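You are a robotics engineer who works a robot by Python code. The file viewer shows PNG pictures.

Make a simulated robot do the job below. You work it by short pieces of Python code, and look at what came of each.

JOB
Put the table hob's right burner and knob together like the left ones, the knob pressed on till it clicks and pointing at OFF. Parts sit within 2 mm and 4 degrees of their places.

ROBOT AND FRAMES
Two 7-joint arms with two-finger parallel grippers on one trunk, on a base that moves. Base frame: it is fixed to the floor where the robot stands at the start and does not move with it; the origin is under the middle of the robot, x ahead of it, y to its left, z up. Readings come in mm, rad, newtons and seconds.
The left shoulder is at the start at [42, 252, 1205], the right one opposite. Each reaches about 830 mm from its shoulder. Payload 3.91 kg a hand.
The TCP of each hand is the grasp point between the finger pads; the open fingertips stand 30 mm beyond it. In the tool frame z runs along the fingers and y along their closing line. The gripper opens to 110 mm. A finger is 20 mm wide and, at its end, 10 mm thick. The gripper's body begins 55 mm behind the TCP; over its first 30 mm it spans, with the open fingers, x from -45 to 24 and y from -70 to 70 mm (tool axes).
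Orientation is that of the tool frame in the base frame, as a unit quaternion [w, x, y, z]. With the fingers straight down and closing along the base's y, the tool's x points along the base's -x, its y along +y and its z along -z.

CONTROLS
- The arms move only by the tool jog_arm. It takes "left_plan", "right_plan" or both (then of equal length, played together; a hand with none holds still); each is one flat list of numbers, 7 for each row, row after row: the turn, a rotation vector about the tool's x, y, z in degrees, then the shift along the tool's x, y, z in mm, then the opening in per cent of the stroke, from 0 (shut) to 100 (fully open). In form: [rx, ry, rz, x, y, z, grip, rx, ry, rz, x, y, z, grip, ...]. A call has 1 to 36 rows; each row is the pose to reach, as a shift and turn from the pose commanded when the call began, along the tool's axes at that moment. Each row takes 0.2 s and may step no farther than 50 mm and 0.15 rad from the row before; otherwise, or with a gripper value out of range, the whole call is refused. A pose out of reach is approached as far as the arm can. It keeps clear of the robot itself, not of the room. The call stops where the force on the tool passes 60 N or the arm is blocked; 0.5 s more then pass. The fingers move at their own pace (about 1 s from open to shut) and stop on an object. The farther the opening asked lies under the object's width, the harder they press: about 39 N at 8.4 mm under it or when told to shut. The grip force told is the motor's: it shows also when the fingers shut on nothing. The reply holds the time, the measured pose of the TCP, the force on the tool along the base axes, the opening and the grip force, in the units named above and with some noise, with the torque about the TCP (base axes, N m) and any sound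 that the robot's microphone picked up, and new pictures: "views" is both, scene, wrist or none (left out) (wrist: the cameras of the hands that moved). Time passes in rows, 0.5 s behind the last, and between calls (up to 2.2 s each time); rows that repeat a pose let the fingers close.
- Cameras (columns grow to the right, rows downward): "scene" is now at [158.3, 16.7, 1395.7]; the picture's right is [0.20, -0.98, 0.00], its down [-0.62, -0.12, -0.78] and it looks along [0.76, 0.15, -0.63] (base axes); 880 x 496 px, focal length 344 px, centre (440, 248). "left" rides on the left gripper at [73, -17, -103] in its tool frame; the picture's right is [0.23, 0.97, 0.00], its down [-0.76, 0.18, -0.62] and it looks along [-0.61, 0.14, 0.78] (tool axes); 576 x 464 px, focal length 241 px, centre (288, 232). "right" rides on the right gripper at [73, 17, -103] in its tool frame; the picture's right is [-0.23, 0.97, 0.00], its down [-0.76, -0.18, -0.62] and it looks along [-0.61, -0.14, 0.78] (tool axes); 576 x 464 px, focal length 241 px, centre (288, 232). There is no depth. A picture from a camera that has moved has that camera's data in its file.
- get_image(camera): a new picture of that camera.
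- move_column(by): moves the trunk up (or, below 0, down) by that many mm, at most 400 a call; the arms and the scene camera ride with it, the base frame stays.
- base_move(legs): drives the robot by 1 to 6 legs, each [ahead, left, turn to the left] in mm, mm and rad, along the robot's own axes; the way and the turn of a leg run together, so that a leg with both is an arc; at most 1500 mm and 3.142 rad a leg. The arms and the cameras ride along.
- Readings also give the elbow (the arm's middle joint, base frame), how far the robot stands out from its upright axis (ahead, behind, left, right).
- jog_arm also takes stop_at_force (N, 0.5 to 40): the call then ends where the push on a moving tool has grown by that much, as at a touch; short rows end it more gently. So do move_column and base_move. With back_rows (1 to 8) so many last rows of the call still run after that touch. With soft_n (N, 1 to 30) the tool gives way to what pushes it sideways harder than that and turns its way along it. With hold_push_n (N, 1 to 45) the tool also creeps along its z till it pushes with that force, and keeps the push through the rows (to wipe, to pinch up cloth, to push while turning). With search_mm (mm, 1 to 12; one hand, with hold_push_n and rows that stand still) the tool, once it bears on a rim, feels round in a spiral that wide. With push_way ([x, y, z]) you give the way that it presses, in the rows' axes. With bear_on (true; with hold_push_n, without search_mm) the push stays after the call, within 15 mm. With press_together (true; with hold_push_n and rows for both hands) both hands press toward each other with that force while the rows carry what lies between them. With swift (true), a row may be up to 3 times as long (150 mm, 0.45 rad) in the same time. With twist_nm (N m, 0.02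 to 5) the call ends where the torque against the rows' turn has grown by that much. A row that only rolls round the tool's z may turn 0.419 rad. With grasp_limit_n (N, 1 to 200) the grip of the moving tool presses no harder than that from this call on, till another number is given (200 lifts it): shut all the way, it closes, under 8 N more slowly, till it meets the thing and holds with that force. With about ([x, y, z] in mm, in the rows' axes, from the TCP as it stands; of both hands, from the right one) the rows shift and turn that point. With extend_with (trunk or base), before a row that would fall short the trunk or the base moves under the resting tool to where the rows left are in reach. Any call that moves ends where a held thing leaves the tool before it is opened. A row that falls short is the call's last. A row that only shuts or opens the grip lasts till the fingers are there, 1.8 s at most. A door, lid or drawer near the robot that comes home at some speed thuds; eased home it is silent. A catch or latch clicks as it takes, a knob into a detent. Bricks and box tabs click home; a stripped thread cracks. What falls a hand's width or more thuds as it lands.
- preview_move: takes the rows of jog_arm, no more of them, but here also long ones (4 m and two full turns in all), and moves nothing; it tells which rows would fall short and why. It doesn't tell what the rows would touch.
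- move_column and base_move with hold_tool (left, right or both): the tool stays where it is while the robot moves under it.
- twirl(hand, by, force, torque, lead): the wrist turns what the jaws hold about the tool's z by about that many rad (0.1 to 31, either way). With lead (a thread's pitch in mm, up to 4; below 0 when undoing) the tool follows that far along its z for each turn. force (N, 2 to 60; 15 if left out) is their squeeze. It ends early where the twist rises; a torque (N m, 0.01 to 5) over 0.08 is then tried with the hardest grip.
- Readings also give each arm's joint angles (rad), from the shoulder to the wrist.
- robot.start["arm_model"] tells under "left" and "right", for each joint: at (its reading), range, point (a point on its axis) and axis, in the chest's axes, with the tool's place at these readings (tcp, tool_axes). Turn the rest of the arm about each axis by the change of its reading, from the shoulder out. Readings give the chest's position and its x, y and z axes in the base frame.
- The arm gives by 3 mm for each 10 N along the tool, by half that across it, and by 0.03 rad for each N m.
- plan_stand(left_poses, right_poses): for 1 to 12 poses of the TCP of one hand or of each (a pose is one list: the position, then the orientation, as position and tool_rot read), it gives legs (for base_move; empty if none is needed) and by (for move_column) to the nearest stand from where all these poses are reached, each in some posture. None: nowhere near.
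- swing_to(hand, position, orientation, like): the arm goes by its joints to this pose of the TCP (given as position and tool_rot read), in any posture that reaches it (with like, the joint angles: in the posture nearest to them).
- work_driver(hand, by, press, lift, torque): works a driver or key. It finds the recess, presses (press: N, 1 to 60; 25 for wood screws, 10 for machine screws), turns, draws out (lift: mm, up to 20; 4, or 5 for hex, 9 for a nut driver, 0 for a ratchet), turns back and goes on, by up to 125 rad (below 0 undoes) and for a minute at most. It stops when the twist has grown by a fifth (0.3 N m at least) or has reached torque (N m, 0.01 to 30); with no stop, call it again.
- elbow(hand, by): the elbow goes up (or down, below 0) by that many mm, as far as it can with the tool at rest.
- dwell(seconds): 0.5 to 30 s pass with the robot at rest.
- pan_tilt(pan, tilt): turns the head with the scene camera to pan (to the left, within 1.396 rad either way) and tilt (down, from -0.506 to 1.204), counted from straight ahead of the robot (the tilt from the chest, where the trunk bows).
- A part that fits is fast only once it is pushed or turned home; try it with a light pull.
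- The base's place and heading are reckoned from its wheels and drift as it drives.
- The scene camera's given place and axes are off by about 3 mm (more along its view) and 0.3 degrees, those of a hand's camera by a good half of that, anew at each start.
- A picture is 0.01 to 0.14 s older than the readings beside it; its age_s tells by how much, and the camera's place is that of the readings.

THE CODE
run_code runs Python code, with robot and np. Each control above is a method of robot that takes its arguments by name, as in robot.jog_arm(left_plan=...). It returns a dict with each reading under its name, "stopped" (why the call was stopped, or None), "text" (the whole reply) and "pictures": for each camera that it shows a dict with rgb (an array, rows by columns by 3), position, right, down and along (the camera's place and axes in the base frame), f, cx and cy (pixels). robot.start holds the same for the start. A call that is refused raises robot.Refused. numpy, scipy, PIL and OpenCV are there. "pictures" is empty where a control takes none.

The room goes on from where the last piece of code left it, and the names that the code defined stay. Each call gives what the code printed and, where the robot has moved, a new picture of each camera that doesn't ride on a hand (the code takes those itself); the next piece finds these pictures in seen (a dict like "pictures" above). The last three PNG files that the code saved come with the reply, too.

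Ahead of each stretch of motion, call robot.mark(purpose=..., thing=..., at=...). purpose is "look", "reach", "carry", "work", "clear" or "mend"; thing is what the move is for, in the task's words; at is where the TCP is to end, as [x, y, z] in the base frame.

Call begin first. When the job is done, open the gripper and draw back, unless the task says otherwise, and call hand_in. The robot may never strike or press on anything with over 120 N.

Request:
begin()

```text
The code runs in /workdir/runs/start0.
clock: 0.0
left_position: [365.8, 229.0, 1232.5]
left_tool_rot: [0.0, -0.001, 1.0, -0.001]
left_wrist_force: [-0.3, -0.2, -0.1]
left_moment: [-0.03, 0.02, 0.01]
left_grip_width: 109.8
left_grasp_force: 0.0
left_joint angles: [2.45, 0.895, -1.524, 2.019, 2.105, -1.836, 1.206]
left_elbow: [239.3, 494.7, 1328.0]
right_position: [290.4, -72.4, 1219.6]
right_tool_rot: [0.0, 0.0, 1.0, 0.0]
right_wrist_force: [0.5, 0.0, 0.4]
right_moment: [0.01, -0.01, 0.0]
right_grip_width: 110.0
right_grasp_force: 0.0
right_joint angles: [2.04, 0.333, -0.998, 2.11, -1.101, 2.011, -1.218]
right_elbow: [357.2, -336.4, 1265.1]
trunk travel left (down, up): [-461.0, 53.0]
robot x, y, heading: [-2.1, 0.6, 0.001]
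stands out: [430.0, 280.0, 559.0, 407.0]
chest position: [23.2, 0.6, 1212.0]
chest axes: [[0.947, 0.0, -0.3213], [0.0, 1.0, 0.0], [0.3213, 0.0, 0.947]]
head pan, tilt: [0.197, 0.684]
at 0 s; pictures: scene
```

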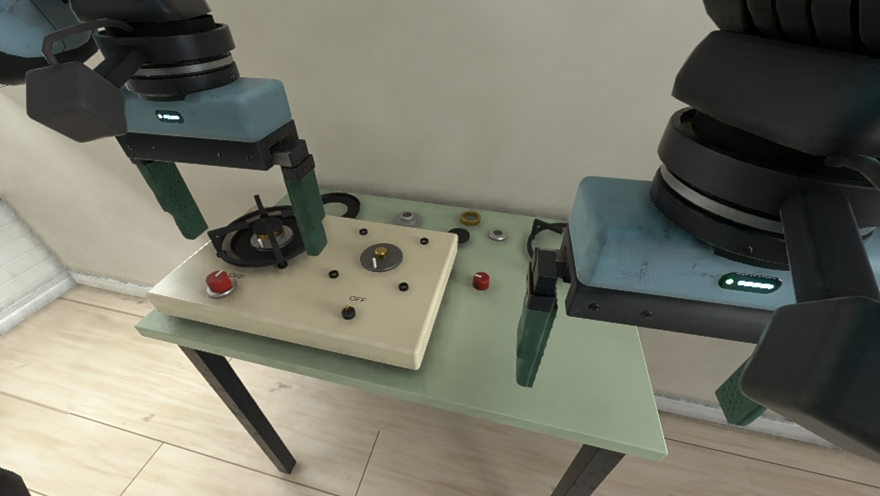

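```python
from PIL import Image
import cv2
print(robot.start.keys())
print({k:v for k,v in robot.start.items() if k not in('pictures','text')})
P={}
for c in ['scene','left','right']:
    r=robot.get_image(camera=c)
    p=r['pictures'][c]; P[c]=p
    print(c,{k:v for k,v in p.items() if k!='rgb'})
    im=Image.fromarray(p['rgb'])
    if c=='scene':
        im=im.crop((120,160,620,400)).resize((2000,960),Image.LANCZOS)
    else: im=im.resize((1152,928),Image.LANCZOS)
    im.save(c+'.png')
```

```text
dict_keys(['stopped', 'text', 'clock', 'left_position', 'left_tool_rot', 'left_wrist_force', 'left_moment', 'left_grip_width', 'left_grasp_force', 'left_joint angles', 'left_elbow', 'right_position', 'right_tool_rot', 'right_wrist_force', 'right_moment', 'right_grip_width', 'right_grasp_force', 'right_joint angles', 'right_elbow', 'trunk travel left (down, up)', 'robot x, y, heading', 'stands out', 'chest position', 'chest axes', 'head pan, tilt', 'pictures', 'arm_model'])
{'stopped': None, 'clock': 0.0, 'left_position': [365.8, 229.0, 1232.5], 'left_tool_rot': [0.0, -0.001, 1.0, -0.001], 'left_wrist_force': [-0.3, -0.2, -0.1], 'left_moment': [-0.03, 0.02, 0.01], 'left_grip_width': 109.8, 'left_grasp_force': 0.0, 'left_joint angles': [2.45, 0.895, -1.524, 2.019, 2.105, -1.836, 1.206], 'left_elbow': [239.3, 494.7, 1328.0], 'right_position': [290.4, -72.4, 1219.6], 'right_tool_rot': [0.0, 0.0, 1.0, 0.0], 'right_wrist_force': [0.5, 0.0, 0.4], 'right_moment': [0.01, -0.01, 0.0], 'right_grip_width': 110.0, 'right_grasp_force': 0.0, 'right_joint angles': [2.04, 0.333, -0.998, 2.11, -1.101, 2.011, -1.218], 'right_elbow': [357.2, -336.4, 1265.1], 'trunk travel left (down, up)': [-461.0, 53.0], 'robot x, y, heading': [-2.1, 0.6, 0.001], 'stands out': [430.0, 280.0, 559.0, 407.0], 'chest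 position': [23.2, 0.6, 1212.0], 'chest axes': [[0.947, 0.0, -0.3213], [0.0, 1.0, 0.0], [0.3213, 0.0, 0.947]], 'head pan, tilt': [0.197, 0.684], 'arm_model': {'left': {'at': [2.45062, 0.89605, -1.52332, 2.01882, 2.10434, -1.83609, 1.2062], 'range': [[-1.15192, 2.96706], [-0.40143, 2.56563], [-2.56563, 2.56563], [0.03491, 2.51327], [-2.86234, 2.86234], [-2.00713, 2.00713], [-3.00197, 3.00197]], 'point': [[20.0, 182.0, 0.0], [20.0, 252.0, 0.0], [59.8, 330.0, 48.1], [166.3, 493.1, 179.2], [206.9, 417.6, 235.8], [257.6, 229.5, 311.1], [275.3, 229.4, 259.0]], 'axis': [[0.0, -1.0, 0.0], [-0.7707, 0.0, 0.6373], [-0.3981, -0.7808, -0.4814], [0.7934, -0.0296, -0.608], [-0.2426, 0.9007, -0.3604], [-0.8842, -0.3582, -0.2999], [-0.3217, 0.0012, 0.9469]], 'slides': [False, False, False, False, False, False, False], 'tcp': [318.7, 229.2, 131.2], 'tool_axes': [[-0.9469, -0.0017, -0.3217], [-0.0012, 1.0, -0.0017], [0.3217, -0.0012, -0.9469]]}, 'right': {'at': [2.04012, 0.33249, -0.99815, 2.10958, -1.1013, 2.00992, -1.21824], 'range': [[-1.15192, 2.96706], [-0.40143, 2.56563], [-2.56563, 2.56563], [0.03491, 2.51327], [-2.86234, 2.86234], [-2.00713, 2.00713], [-3.00197, 3.00197]], 'point': [[20.0, -182.0, 0.0], [20.0, -252.0, 0.0], [104.2, -284.6, 42.7], [300.5, -336.8, 160.5], [279.7, -249.5, 210.5], [189.3, -72.0, 273.6], [207.0, -72.0, 221.5]], 'axis': [[0.0, -1.0, 0.0], [0.4524, 0.0, -0.8918], [0.843, -0.3264, 0.4276], [-0.5379, -0.5121, 0.6696], [-0.4329, 0.8494, 0.3019], [-0.8884, -0.3454, -0.3023], [0.3221, 0.0, -0.9467]], 'slides': [False, False, False, False, False, False, False], 'tcp': [250.4, -72.0, 93.7], 'tool_axes': [[-0.9467, 0.0, -0.3221], [0.0, 1.0, 0.0], [0.3221, 0.0, -0.9467]]}}}
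scene {'position': array([ 158.3,   16.7, 1395.7]), 'right': array([ 0.196 , -0.9806,  0.    ]), 'down': array([-0.6196, -0.1238, -0.7751]), 'along': array([ 0.7601,  0.1519, -0.6318]), 'f': 344.0, 'cx': 440.0, 'cy': 248.0, 'age_s': 0.03}
left {'position': array([ 294.2,  212.3, 1336.3]), 'right': array([-2.296e-01,  9.733e-01,  2.000e-04]), 'down': array([0.7612, 0.1794, 0.6233]), 'along': array([ 0.6065,  0.1433, -0.782 ]), 'f': 241.1, 'cx': 288.0, 'cy': 232.0, 'age_s': 0.024}
right {'position': array([ 217.1,  -55.2, 1323.3]), 'right': array([0.2267, 0.9739, 0.0011]), 'down': array([ 0.7615, -0.178 ,  0.6233]), 'along': array([ 0.6072, -0.1405, -0.782 ]), 'f': 241.1, 'cx': 288.0, 'cy': 232.0, 'age_s': 0.051}
at 0 s; pictures: scene.png, left.png, right.png
```

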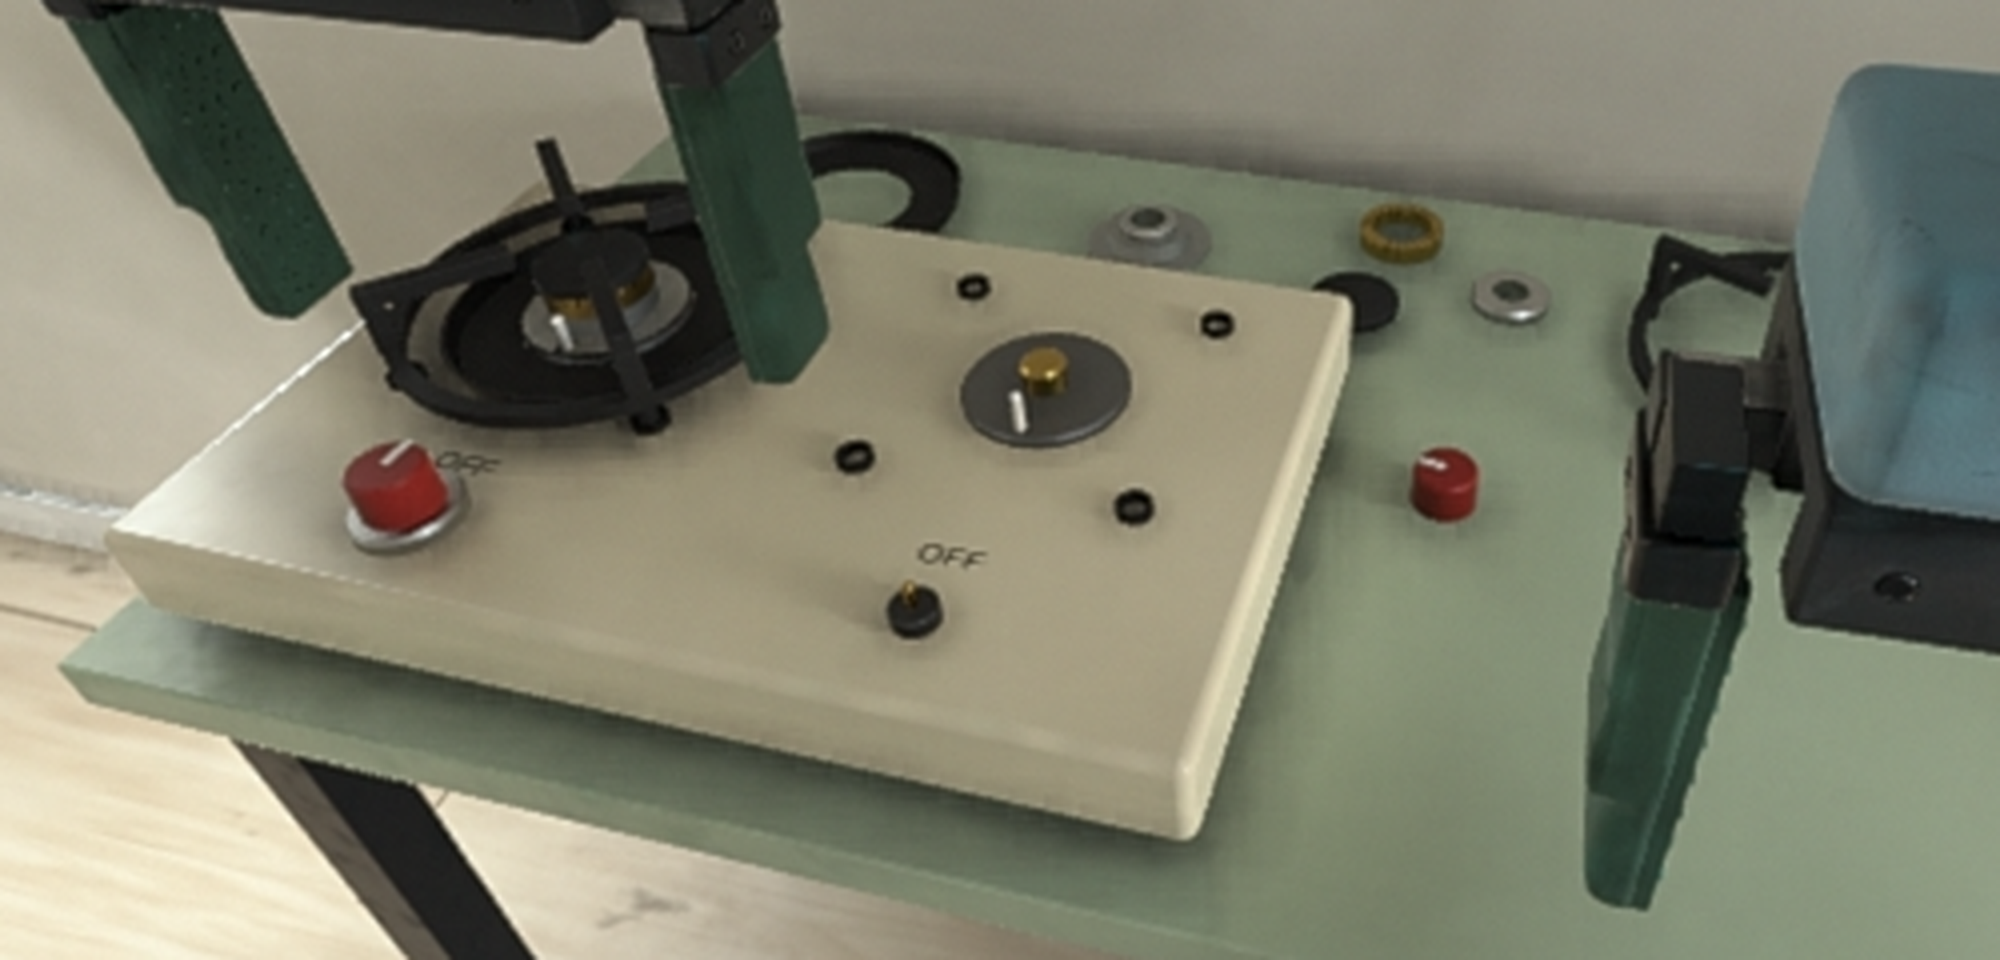

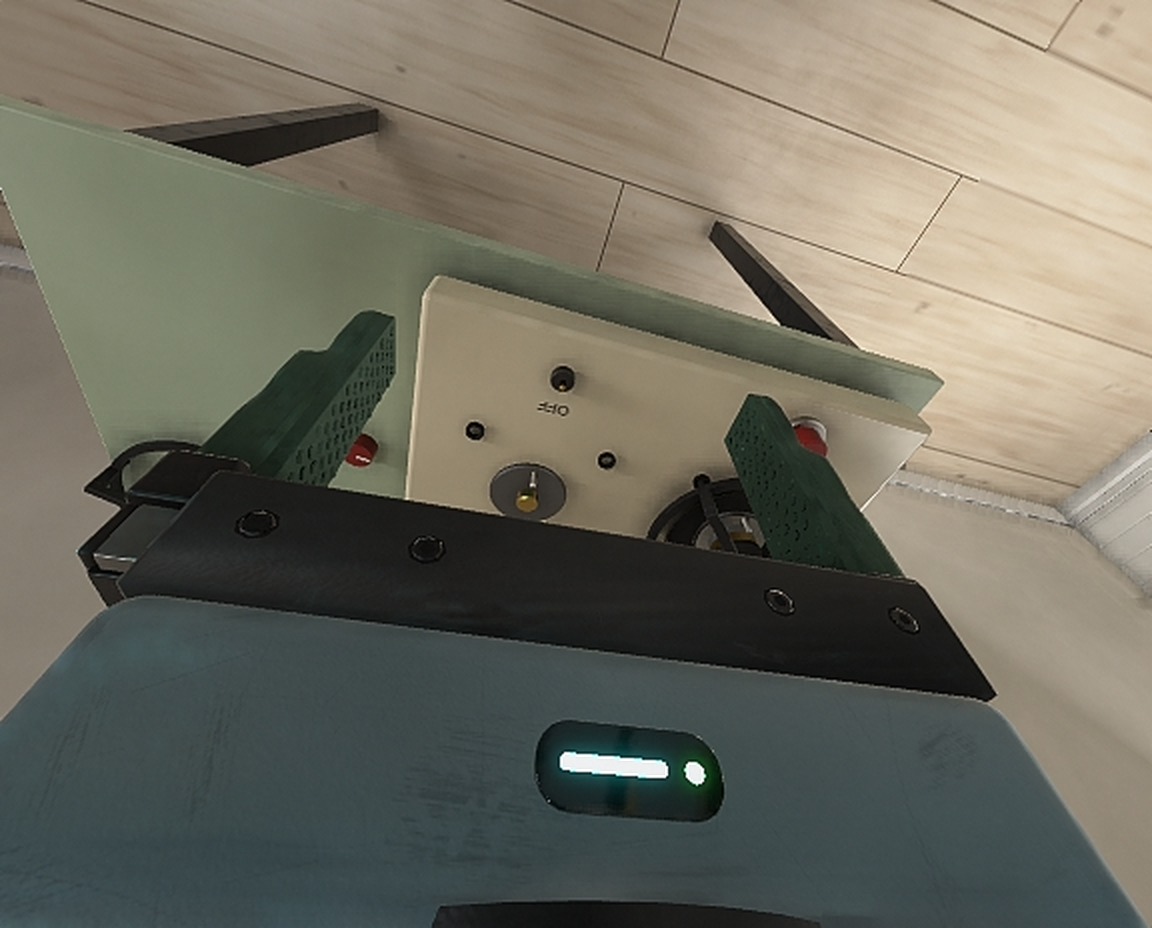

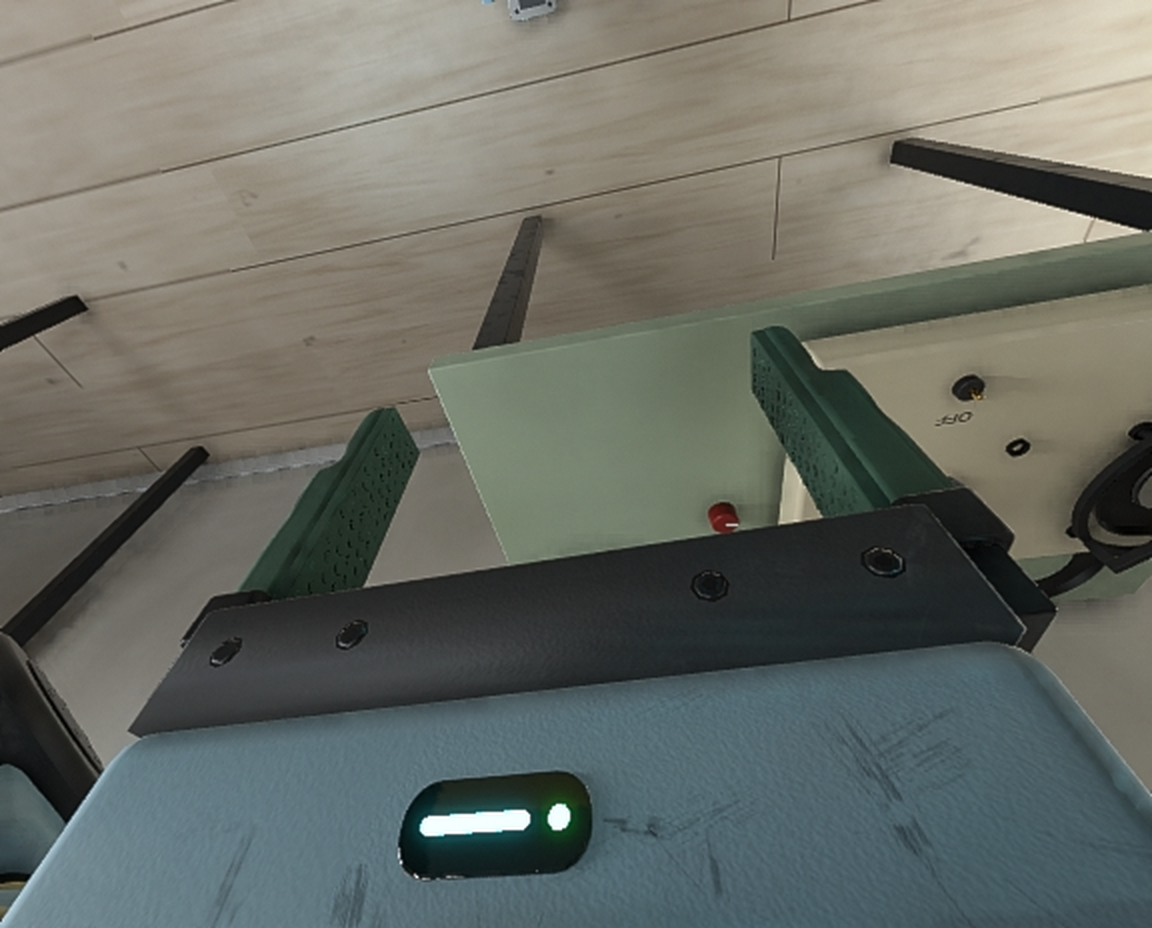

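```python
from scipy.spatial.transform import Rotation as Rot
from scipy.optimize import least_squares
from PIL import ImageDraw
def grab(c,n=6):
    acc=None
    for i in range(n):
        p=robot.get_image(camera=c)['pictures'][c]
        acc=p['rgb'].astype(float) if acc is None else acc+p['rgb']
    p=dict(p); p['rgb']=np.clip(acc/n+.5,0,255).astype(np.uint8); p['fl']=acc/n
    return p
def ray(p,u,v):
    d=np.array(p['along'])+np.array(p['right'])*(u-p['cx'])/p['f']+np.array(p['down'])*(v-p['cy'])/p['f']
    return np.array(p['position'],float),d/np.linalg.norm(d)
def onz(p,u,v,z):
    o,d=ray(p,u,v); return o+d*(z-o[2])/d[2]
def proj(p,X):
    X=np.asarray(X,float)-p['position']; w=X@p['along']
    return np.stack([p['cx']+p['f']*(X@p['right'])/w,p['cy']+p['f']*(X@p['down'])/w],-1)
def tri(obs):
    A=np.zeros((3,3));b=np.zeros(3)
    for p,u,v in obs:
        o,d=ray(p,u,v);M=np.eye(3)-np.outer(d,d);A+=M;b+=M@o
    X=np.linalg.solve(A,b)
    return X.round(1),[(proj(p,X)-[u,v]).round(1) for p,u,v in obs]
def zoom(p,box,s,name,gamma=1,grid=10,curves=(),pts=()):
    a=p.get('fl',p['rgb']).astype(np.float32)[box[1]:box[3],box[0]:box[2]]
    a=cv2.resize(a,None,fx=s,fy=s,interpolation=cv2.INTER_CUBIC)
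    a=(255*(np.clip(a,0,255)/255)**gamma).astype(np.uint8)
    im=Image.fromarray(a);d=ImageDraw.Draw(im)
    if grid:
        for u in range((box[0]//grid+1)*grid,box[2],grid):
            x=(u-box[0])*s;d.line([x,0,x,8],fill='yellow');d.text((x+2,8),str(u),fill='yellow')
        for v in range((box[1]//grid+1)*grid,box[3],grid):
            y=(v-box[1])*s;d.line([0,y,8,y],fill='yellow');d.text((10,y-4),str(v),fill='yellow')
    for C in curves:
        q=(proj(p,C)-box[:2])*s
        for x,y in q: d.ellipse([x-.8,y-.8,x+.8,y+.8],fill='cyan')
    for X in pts:
        x,y=(proj(p,X)-box[:2])*s
        d.line([x-6,y,x+6,y],fill='red');d.line([x,y-6,x,y+6],fill='red')
    if name: im.save(name)
    return im
S0,L0,R0=grab('scene',10),grab('left',10),grab('right',10)
print(robot.get_image(camera='scene')['text'])
sz=lambda X,Y:(S0,120+X/4,160+Y/4)
print('sockFL',tri([sz(854,456),(L0,303,230),(R0,509,223.5)]))
print('sockFR',tri([sz(1134,507),(L0,237.5,215)]))
print('spindle tip',tri([sz(908,585),(L0,281,194),(R0,489,198.5)]))
print('jet top',tri([sz(1042,362),(L0,263,251.5)]))
print('tablecorner R',tri([(S0,667,454),(R0,214.5,185)]))
print('tablecorner L',tri([sz(60,665),(L0,472,191)]))
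print('knob',tri([sz(1446,466),(L0,181,229),(R0,362.5,262.5)]))
zoom(S0,(190,180,330,310),10,'a.png',0.6)
zoom(S0,(310,180,580,300),7,'b.png',0.8)
```

```text
taken
sockFL (array([600. , 317.1, 929.2]), [array([ 0.7, -0.2]), array([-0.3,  1. ]), array([ 0.6, -1.5])])
sockFR (array([594.9, 175.3, 925. ]), [array([-0.3,  0.6]), array([-0.3,  0.5])])
spindle tip (array([517.3, 251.1, 942. ]), [array([ 0.8, -0.3]), array([-0.2,  1. ]), array([ 0.7, -1.6])])
jet top (array([663.9, 242.2, 947.4]), [array([-0.3,  0.6]), array([-0.3,  0.6])])
tablecorner R (array([ 425.6, -273.7,  834.9]), [array([-1.1, -1.6]), array([-0.8, -0.7])])
tablecorner L (array([455. , 673.6, 859.6]), [array([ 1.4, -0.3]), array([ 1.2, -0.4])])
knob (array([719.2,  35.3, 862.1]), [array([-0.3,  0.1]), array([-0.9,  1.5]), array([-0.1, -1.4])])
at 0 s; pictures: a.png, b.png
```

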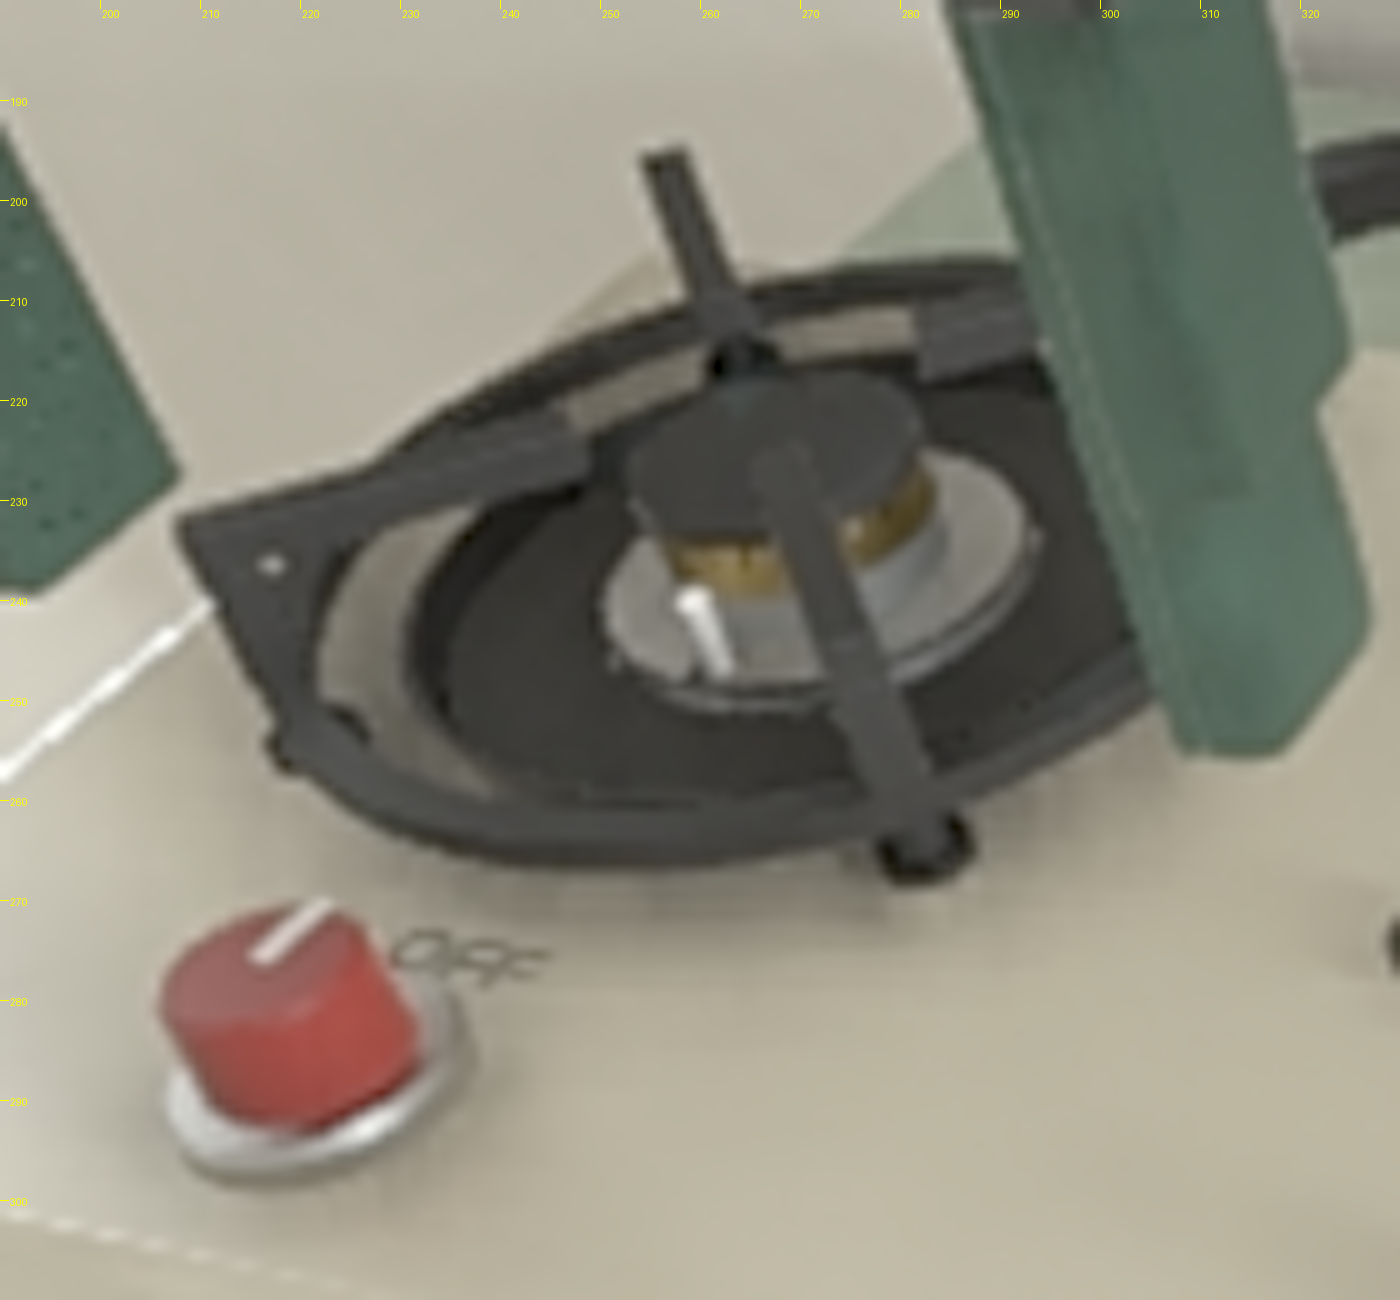

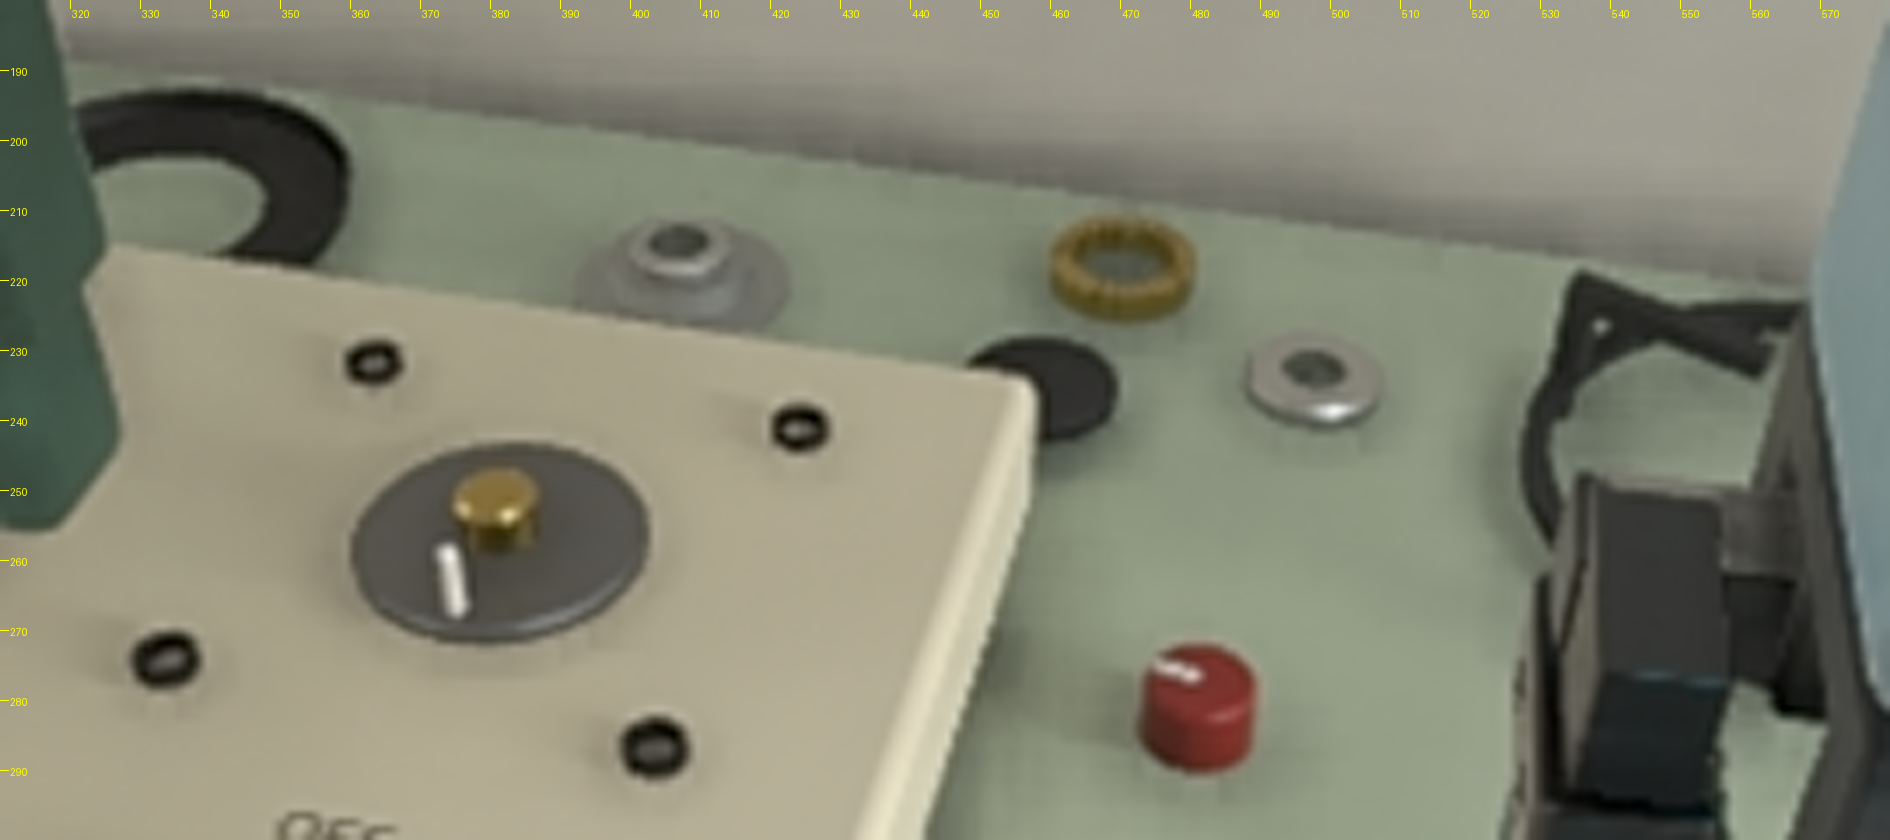

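```python
b=lambda X,Y,z:onz(S0,310+X/7,180+Y/7,z).round(0)
zt=848
print('tray hole',b(165,215,zt),'edges',b(350,180,zt+8),b(265,205,zt),b(200,92,zt+8))
print('base',b(683,287,zt+3),b(575,295,zt+3),b(790,282,zt+3))
print('crown',b(1122,275,zt+4),b(1048,275,zt+4),b(1196,275,zt+4))
print('cap',b(1042,390,zt+4),b(1118,390,zt+4))
print('bezel',b(1314,382,zt+4),b(1245,382,zt+4))
print('knob',b(1199,682,zt+25),b(1142,682,zt+25))
print('grate',b(1520,460,zt+15),b(1582,272,zt+45),b(1750,303,zt+15))
print('table back',b(500,115,zt),b(1500,250,zt))
print('sockets',[b(x,y,925) for x,y in[(166,659),(655,747),(374,362),(800,427)]])
print('plate',b(500,540,923),b(351,555,923),b(650,530,923),'ign',b(458,612,923))
print('hob',b(1030,378,920),b(110,245,920),onz(S0,416,352,920),onz(S0,147,293,920))
print('table front',onz(S0,667,454,zt),onz(S0,135,326,zt))
zoom(L0,(20,130,480,300),4,'a.png',0.8,20)
zoom(L0,(225,170,325,270),12,'b.png',0.8,10)
```

```text
tray hole [925. 485. 848.] edges [954. 414. 856.] [940. 448. 848.] [1009.  506.  856.]
base [912. 259. 851.] [899. 299. 851.] [924. 218. 851.]
crown [953.  89. 852.] [947. 118. 852.] [959.  61. 852.]
cap [872. 109. 852.] [878.  81. 852.]
bezel [897.  10. 852.] [892.  35. 852.]
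knob [705.  34. 873.] [702.  52. 873.]
grate [850. -65. 863.] [928. -82. 893.] [ 966. -151.  863.]
table back [1029.  375.  848.] [1007.  -58.  848.]
sockets [array([603., 320., 925.]), array([597., 175., 925.]), array([748., 314., 925.]), array([742., 169., 925.])]
plate [673. 245. 923.] [658. 287. 923.] [686. 202. 923.] ign [640. 247. 923.]
hob [788. 102. 920.] [802. 434. 920.] [465.37318419 117.1452396  920.        ] [490.55690672 646.64155025 920.        ]
table front [ 417.36669736 -267.81389216  848.        ] [460.67309661 690.35106729 848.        ]
at 0 s; pictures: a.png, b.png
```

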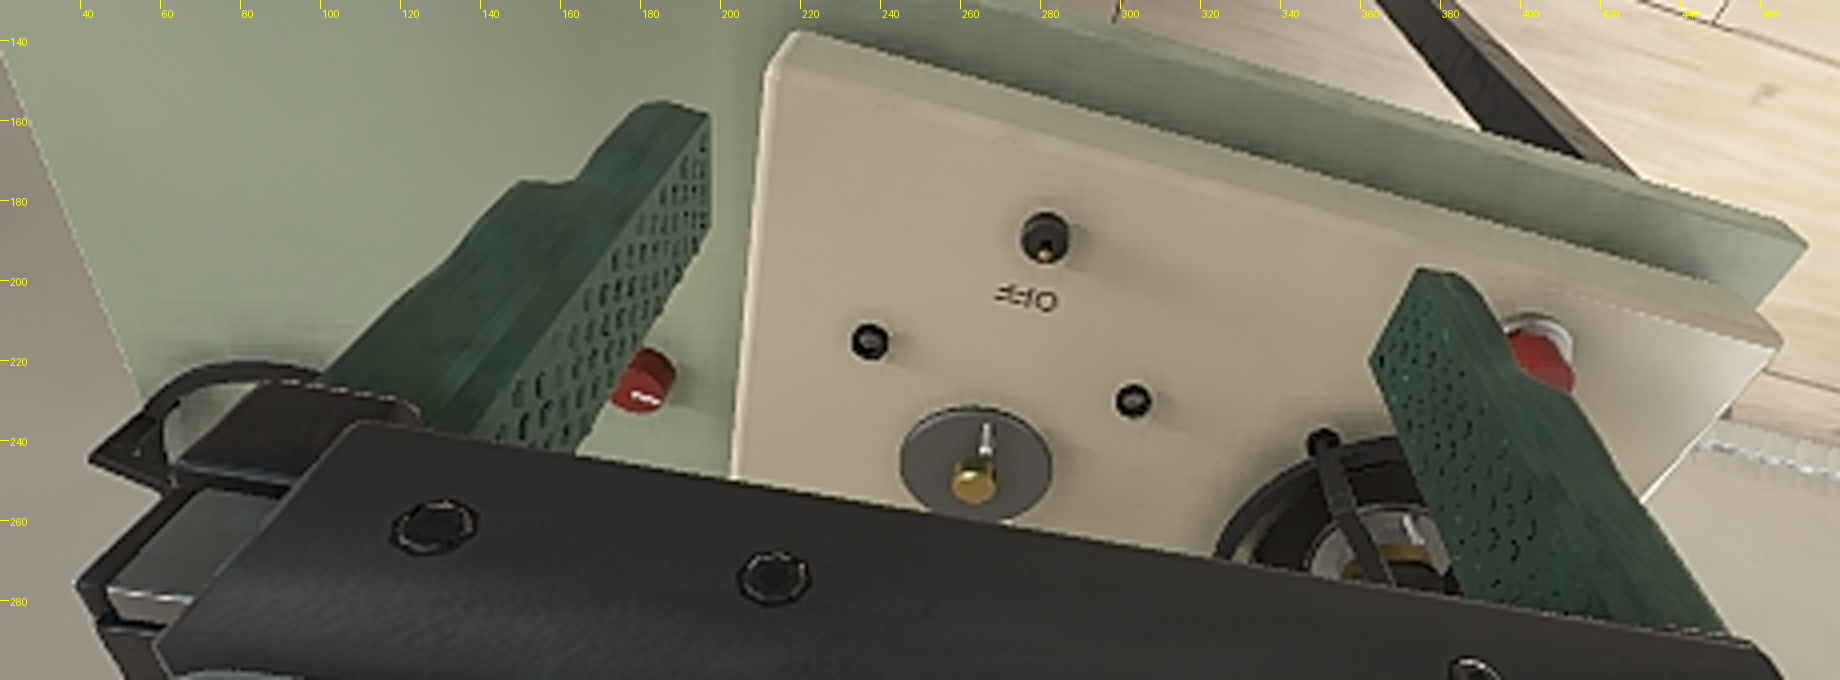

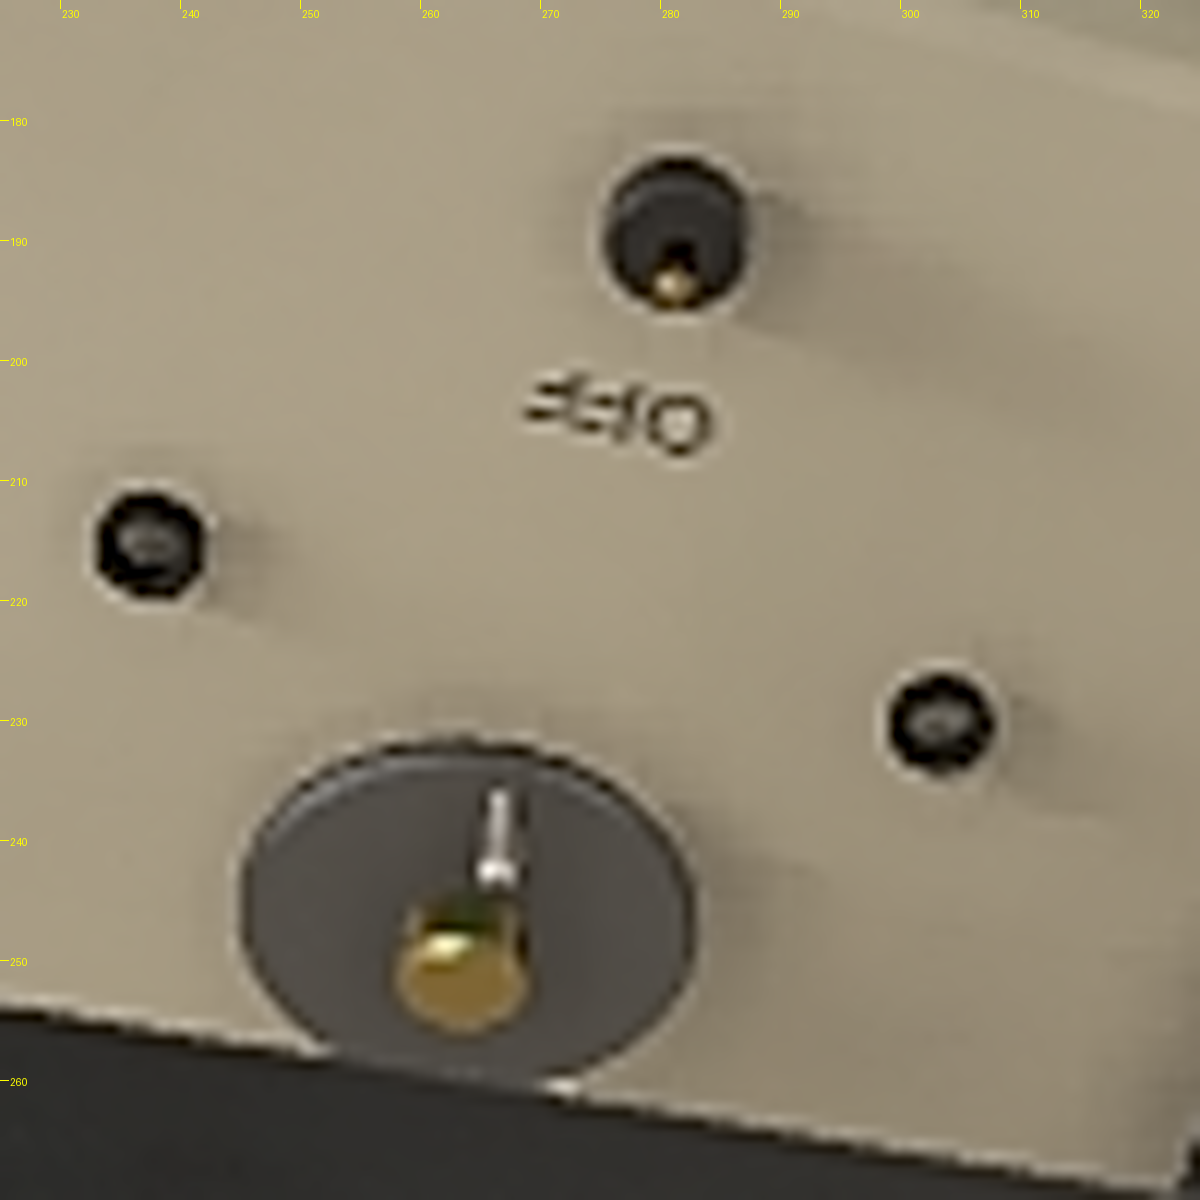

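```python
def Rtool(yaw=0,pitch=0,roll=0):
    # yaw about base z (deg); pitch>0: fingers lean forward (away from camera side)
    R0_=np.array([[-1,0,0],[0,1,0],[0,0,-1.]])
    return Rot.from_euler('z',yaw,degrees=True).as_matrix()@Rot.from_euler('y',-pitch,degrees=True).as_matrix()@Rot.from_euler('x',roll,degrees=True).as_matrix()@R0_
def quat(R):
    x,y,z,w=Rot.from_matrix(R).as_quat();return [float(w),float(x),float(y),float(z)]
def q2R(q): return Rot.from_quat([q[1],q[2],q[3],q[0]]).as_matrix()
po=lambda x,y,z,yaw=0,pitch=0:[x,y,z]+quat(Rtool(yaw,pitch))
LP=[po(925,410,880),po(912,259,885),po(673,245,960),po(673,170,955),po(912,259,1000)]
RP=[po(953,89,880),po(872,109,880),po(897,10,880),po(705,34,885),po(850,-170,900),po(673,245,980),po(520,251,960),po(953,89,980)]
for l,r_ in[(LP,RP),(LP,None),(None,RP),(LP+RP[:4]+RP[5:],None)]:
    kw={}
    if l: kw['left_poses']=l
    if r_: kw['right_poses']=r_
    print(robot.plan_stand(**kw))
print('legs',onz(S0,288,473,0),onz(R0,266,108,0),onz(R0,448,75,0),onz(L0,188,58,0),onz(L0,358,113,0))
```

```text
{'stopped': None, 'text': 'legs: None\nby: None', 'legs': None, 'by': None, 'pictures': {}}
{'stopped': None, 'text': 'legs: [[300.0, 150.0, 0.0], [0.0, 0.0, -0.262]]\nby: -100.0', 'legs': [[300.0, 150.0, 0.0], [0.0, 0.0, -0.262]], 'by': -100.0, 'pictures': {}}
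{'stopped': None, 'text': 'legs: [[300.0, 150.0, 0.0], [0.0, 0.0, 0.524]]\nby: 0.0', 'legs': [[300.0, 150.0, 0.0], [0.0, 0.0, 0.524]], 'by': 0.0, 'pictures': {}}
{'stopped': None, 'text': 'legs: [[150.0, 150.0, 0.0], [0.0, 0.0, -1.047]]\nby: -300.0', 'legs': [[150.0, 150.0, 0.0], [0.0, 0.0, -1.047]], 'by': -300.0, 'pictures': {}}
legs [4.87052932e+02 6.34676018e+02 2.27373675e-13] [ 450.95791547 -220.5958252     0.        ] [508.88951251 637.81605425   0.        ] [ 459.48982132 -210.5980639     0.        ] [4.95497117e+02 6.26020772e+02 2.27373675e-13]
at 0 s; pictures: scene
```

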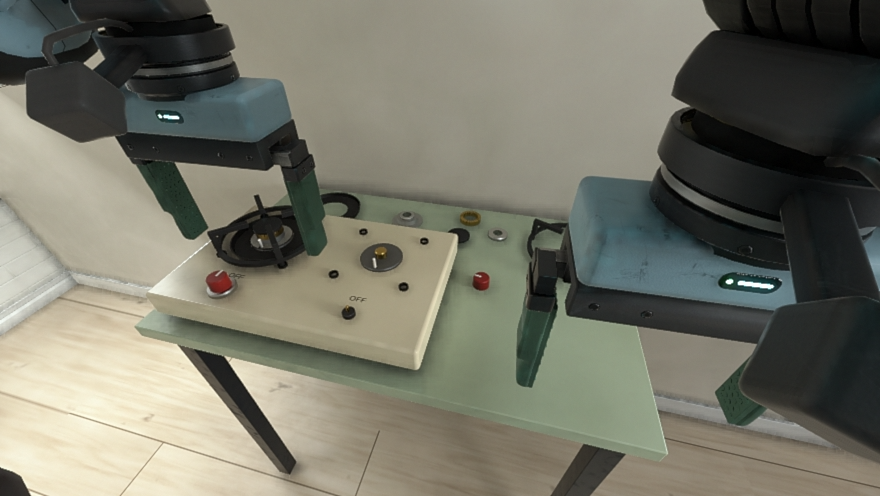

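```python
AM=robot.start['arm_model']
def fk(h,q,full=False):
    m=AM[h];R=np.eye(3);t=np.zeros(3);pts=[]
    for i in range(7):
        a=np.array(m['axis'][i]);p=np.array(m['point'][i])
        pts.append(R@p+t)
        Ri=Rot.from_rotvec(a/np.linalg.norm(a)*(q[i]-m['at'][i])).as_matrix()
        t=t+R@(p-Ri@p);R=R@Ri
    o=(R@np.array(m['tcp'])+t,R@np.array(m['tool_axes']).T)
    return o+(pts,) if full else o
CH0=np.array(robot.start['chest position']);CR0=np.array(robot.start['chest axes']).T
def ik(h,p,R,cp,cR,q0=None):
    m=AM[h];rg=np.array(m['range']);q0=np.array(m['at'] if q0 is None else q0)
    q0=np.clip(q0,rg[:,0]+.03,rg[:,1]-.03)
    pc=cR.T@(np.array(p)-cp);Rc=cR.T@R
    def f(q):
        t,Rr=fk(h,q);return np.r_[t-pc,200*Rot.from_matrix(Rr@Rc.T).as_rotvec(),0.5*(q-q0)]
    s=least_squares(f,q0,bounds=(rg[:,0]+.02,rg[:,1]-.02),max_nfev=60)
    return s.x,np.linalg.norm(s.fun[:6])
print(CR0@fk('left',AM['left']['at'])[0]+CH0)
for bx,by in[(300,150),(330,150),(300,120)]:
    cp=CH0+[bx,by,0]
    print(bx,by)
    for h,PP in(('left',LP),('right',RP)):
        for p in PP:
            q,e=ik(h,p[:3],q2R(p[3:]),cp,CR0);print(' ',h,p[:3],round(e,1),q.round(2))
for bx,by in[(250,150),(300,150),(330,150),(360,150)]:
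    sh=lambda PP:[[p[0]-bx,p[1]-by]+p[2:] for p in PP]
    print(bx,by,repr(robot.plan_stand(left_poses=sh(LP),right_poses=sh(RP))['text']),repr(robot.plan_stand(left_poses=sh(LP+[RP[6]]),right_poses=sh(RP[:6]+RP[7:]))['text']))
```

```text
[ 367.16346  229.8     1233.84809]
300 150
  left [925, 410, 880] 0.0 [ 1.78  0.45 -1.83  0.93  1.67 -1.26  0.48]
  left [912, 259, 885] 0.0 [ 1.78  0.18 -1.81  0.9   1.64 -1.29  0.73]
  left [673, 245, 960] 0.0 [ 1.93  0.53 -1.78  2.1   1.49 -1.39  1.57]
  left [673, 170, 955] 0.0 [ 1.92  0.3  -1.78  1.95  1.51 -1.37  1.66]
  left [912, 259, 1000] 0.0 [ 1.97  0.23 -1.78  1.02  1.73 -1.45  0.77]
  right [953, 89, 880] 8.3 [ 1.67 -0.21 -1.52  0.19 -1.71  1.34 -2.74]
  right [872, 109, 880] 0.0 [ 1.65  0.13 -1.58  1.03 -1.76  1.41 -2.22]
  right [897, 10, 880] 0.0 [ 1.65  0.32 -1.55  1.06 -1.75  1.41 -2.38]
  right [705, 34, 885] 0.0 [ 1.55  0.59 -1.57  1.95 -1.91  1.5  -1.76]
  right [850, -170, 900] 0.0 [ 1.6   0.8  -1.45  1.42 -1.76  1.44 -2.53]
  right [673, 245, 980] 0.0 [ 1.75 -0.02 -1.53  1.64 -1.71  1.62 -1.48]
  right [520, 251, 960] 0.0 [ 1.68 -0.14 -1.62  1.99 -1.77  1.64 -1.01]
  right [953, 89, 980] 0.0 [ 1.83 -0.14 -1.53  0.34 -1.64  1.53 -2.66]
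330 150
  left [925, 410, 880] 0.0 [ 1.8   0.55 -1.85  1.15  1.63 -1.24  0.61]
  left [912, 259, 885] 0.0 [ 1.81  0.27 -1.85  1.12  1.62 -1.26  0.86]
  left [673, 245, 960] 0.0 [ 1.92  0.54 -1.78  2.2   1.47 -1.4   1.67]
  left [673, 170, 955] 0.0 [ 1.91  0.3  -1.77  2.05  1.49 -1.39  1.76]
  left [912, 259, 1000] 0.0 [ 1.99  0.31 -1.78  1.22  1.71 -1.43  0.89]
  right [953, 89, 880] 0.0 [ 1.67 -0.   -1.57  0.64 -1.71  1.39 -2.49]
  right [872, 109, 880] 0.0 [ 1.64  0.2  -1.58  1.22 -1.79  1.43 -2.1 ]
  right [897, 10, 880] 0.0 [ 1.63  0.4  -1.55  1.26 -1.78  1.42 -2.27]
  right [705, 34, 885] 0.0 [ 1.53  0.61 -1.58  2.06 -1.94  1.52 -1.68]
  right [850, -170, 900] 0.0 [ 1.58  0.88 -1.45  1.57 -1.77  1.44 -2.46]
  right [673, 245, 980] 0.0 [ 1.74 -0.03 -1.54  1.73 -1.72  1.63 -1.39]
  right [520, 251, 960] 0.0 [ 1.68 -0.19 -1.64  2.04 -1.78  1.65 -0.91]
  right [953, 89, 980] 0.0 [ 1.81  0.07 -1.51  0.81 -1.67  1.55 -2.41]
300 120
  left [925, 410, 880] 0.0 [ 1.78  0.49 -1.83  0.92  1.68 -1.26  0.43]
  left [912, 259, 885] 0.0 [ 1.79  0.25 -1.82  0.96  1.64 -1.28  0.71]
  left [673, 245, 960] 0.0 [ 1.93  0.63 -1.79  2.15  1.48 -1.39  1.52]
  left [673, 170, 955] 0.0 [ 1.92  0.39 -1.78  2.02  1.5  -1.38  1.63]
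  left [912, 259, 1000] 0.0 [ 1.97  0.31 -1.78  1.07  1.73 -1.44  0.75]
  right [953, 89, 880] 15.2 [ 1.67 -0.25 -1.51  0.19 -1.73  1.32 -2.7 ]
  right [872, 109, 880] 0.0 [ 1.66  0.04 -1.59  0.94 -1.75  1.41 -2.22]
  right [897, 10, 880] 0.0 [ 1.65  0.24 -1.56  1.02 -1.75  1.41 -2.36]
  right [705, 34, 885] 0.0 [ 1.56  0.5  -1.58  1.91 -1.91  1.51 -1.72]
  right [850, -170, 900] 0.0 [ 1.61  0.76 -1.46  1.43 -1.77  1.45 -2.46]
  right [673, 245, 980] 0.0 [ 1.77 -0.11 -1.55  1.54 -1.7   1.6  -1.5 ]
  right [520, 251, 960] 0.0 [ 1.7  -0.23 -1.63  1.88 -1.76  1.62 -1.03]
  right [953, 89, 980] 5.6 [ 1.84 -0.26 -1.53  0.19 -1.64  1.5  -2.7 ]
250 150 'legs: None\nby: None' 'legs: None\nby: None'
300 150 'legs: None\nby: None' 'legs: None\nby: None'
330 150 'legs: None\nby: None' 'legs: None\nby: None'
360 150 'legs: None\nby: None' 'legs: None\nby: None'
at 0 s; pictures: scene
```

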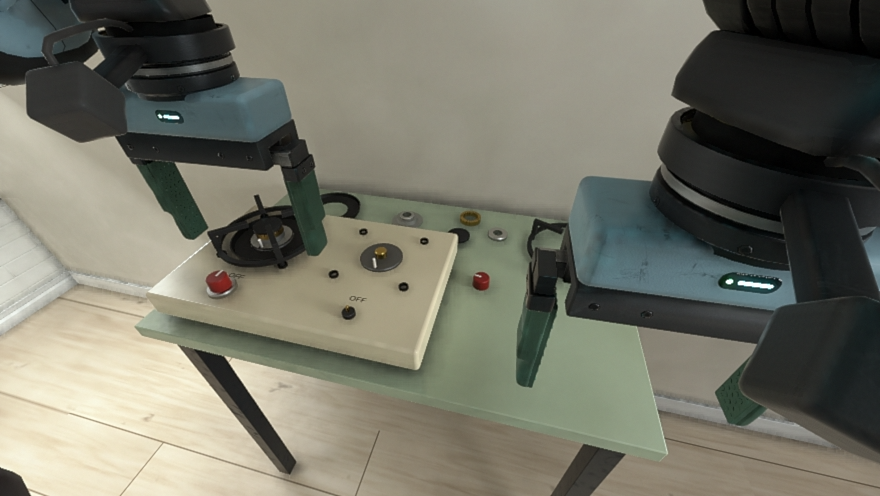

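```python
T=lambda **k:repr(robot.plan_stand(**k)['text'])
print(T(right_poses=[po(953,89,880)]))
print(T(right_poses=[po(953,89,880)],left_poses=[po(925,410,880)]))
print(T(right_poses=[po(953,89,880,0,15)],left_poses=[po(925,410,880)]))
print(T(right_poses=[po(872,109,880)],left_poses=[po(925,410,880),po(912,259,885)]))
print(T(right_poses=[po(953,89,880,0,15),po(872,109,880),po(897,10,880),po(705,34,885),po(850,-170,900),po(673,245,980),po(520,251,960)],left_poses=LP))
for x in(800,850,900,930,960,990): print(x,T(right_poses=[po(x,-50,950)],left_poses=[po(x,400,1020)]))
```

```text
'legs: [[300.0, 225.0, 0.0], [0.0, 0.0, 0.524]]\nby: 0.0'
'legs: [[375.0, 225.0, 0.0]]\nby: 0.0'
'legs: [[375.0, 225.0, 0.0]]\nby: 0.0'
'legs: [[375.0, 150.0, 0.0]]\nby: 0.0'
'legs: [[300.0, 150.0, 0.0]]\nby: 0.0'
800 'legs: [[300.0, 75.0, 0.0]]\nby: 0.0'
850 'legs: [[300.0, 150.0, 0.0]]\nby: 0.0'
900 'legs: [[375.0, 150.0, 0.0]]\nby: 0.0'
930 'legs: [[375.0, 150.0, 0.0]]\nby: 0.0'
960 'legs: [[375.0, 150.0, 0.0]]\nby: 0.0'
990 'legs: [[375.0, 150.0, 0.0]]\nby: 0.0'
at 0 s; pictures: scene
```

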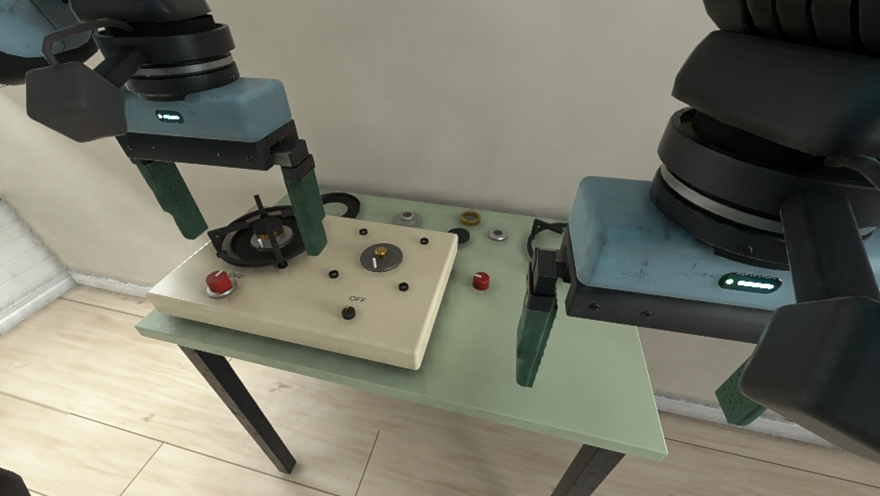

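```python
robot.mark(purpose='reach',thing='right burner parts',at=[691,404,1232])
r=robot.base_move(legs=[[325,175,0]]);print(r['text'])
S1=grab('scene',6)
robot.mark(purpose='look',thing='right burner parts',at=r['left_position'])
r=robot.pan_tilt(pan=0.05,tilt=1.05);print(r['text'])
last=r
S2,L2,R2=grab('scene',10),grab('left',10),grab('right',10)
zoom(L2,(0,0,576,340),3,'a.png',0.8,20)
zoom(R2,(0,0,576,340),3,'b.png',0.8,20)
```

```text
clock: 2.8
left_position: [697.1, 400.3, 1233.4]
left_tool_rot: [0.001, 0.001, 1.0, -0.001]
left_wrist_force: [0.5, 0.6, 1.0]
left_moment: [-0.01, -0.01, 0.01]
left_grip_width: 109.8
left_grasp_force: 0.1
left_joint angles: [2.45, 0.895, -1.524, 2.019, 2.105, -1.836, 1.206]
left_elbow: [565.2, 665.4, 1328.3]
right_position: [620.0, 99.0, 1220.1]
right_tool_rot: [0.001, 0.001, 1.0, 0.0]
right_wrist_force: [0.3, -0.4, 0.0]
right_moment: [-0.01, 0.01, 0.02]
right_grip_width: 110.0
right_grasp_force: 0.1
right_joint angles: [2.04, 0.333, -0.998, 2.11, -1.101, 2.011, -1.218]
right_elbow: [686.4, -164.5, 1265.0]
trunk travel left (down, up): [-461.0, 53.0]
robot x, y, heading: [326.9, 173.4, -0.002]
stands out: [431.0, 280.0, 559.0, 407.0]
chest position: [351.5, 171.5, 1211.6]
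chest axes: [[0.9467, -0.0026, -0.322], [0.0027, 1.0, -0.0004], [0.322, -0.0005, 0.9467]]
head pan, tilt: [0.197, 0.684]
clock: 4.0
left_position: [695.5, 399.3, 1234.1]
left_tool_rot: [0.001, 0.001, 1.0, -0.001]
left_wrist_force: [0.1, 0.4, 0.0]
left_moment: [-0.01, 0.0, -0.01]
left_grip_width: 109.8
left_grasp_force: 0.0
left_joint angles: [2.45, 0.895, -1.524, 2.019, 2.105, -1.836, 1.206]
left_elbow: [565.2, 665.4, 1328.3]
right_position: [619.4, 98.6, 1220.0]
right_tool_rot: [0.002, 0.001, 1.0, 0.0]
right_wrist_force: [0.6, -0.7, 0.7]
right_moment: [-0.01, 0.03, -0.02]
right_grip_width: 110.0
right_grasp_force: 0.0
right_joint angles: [2.04, 0.332, -0.998, 2.11, -1.101, 2.011, -1.218]
right_elbow: [686.4, -164.5, 1265.0]
trunk travel left (down, up): [-461.0, 53.0]
robot x, y, heading: [327.0, 173.5, -0.002]
stands out: [430.0, 280.0, 558.0, 407.0]
chest position: [351.6, 172.2, 1210.9]
chest axes: [[0.947, -0.0025, -0.3213], [0.0027, 1.0, 0.0], [0.3213, -0.0009, 0.947]]
head pan, tilt: [0.061, 1.023]
at 4 s; pictures: scene, a.png, b.png
```

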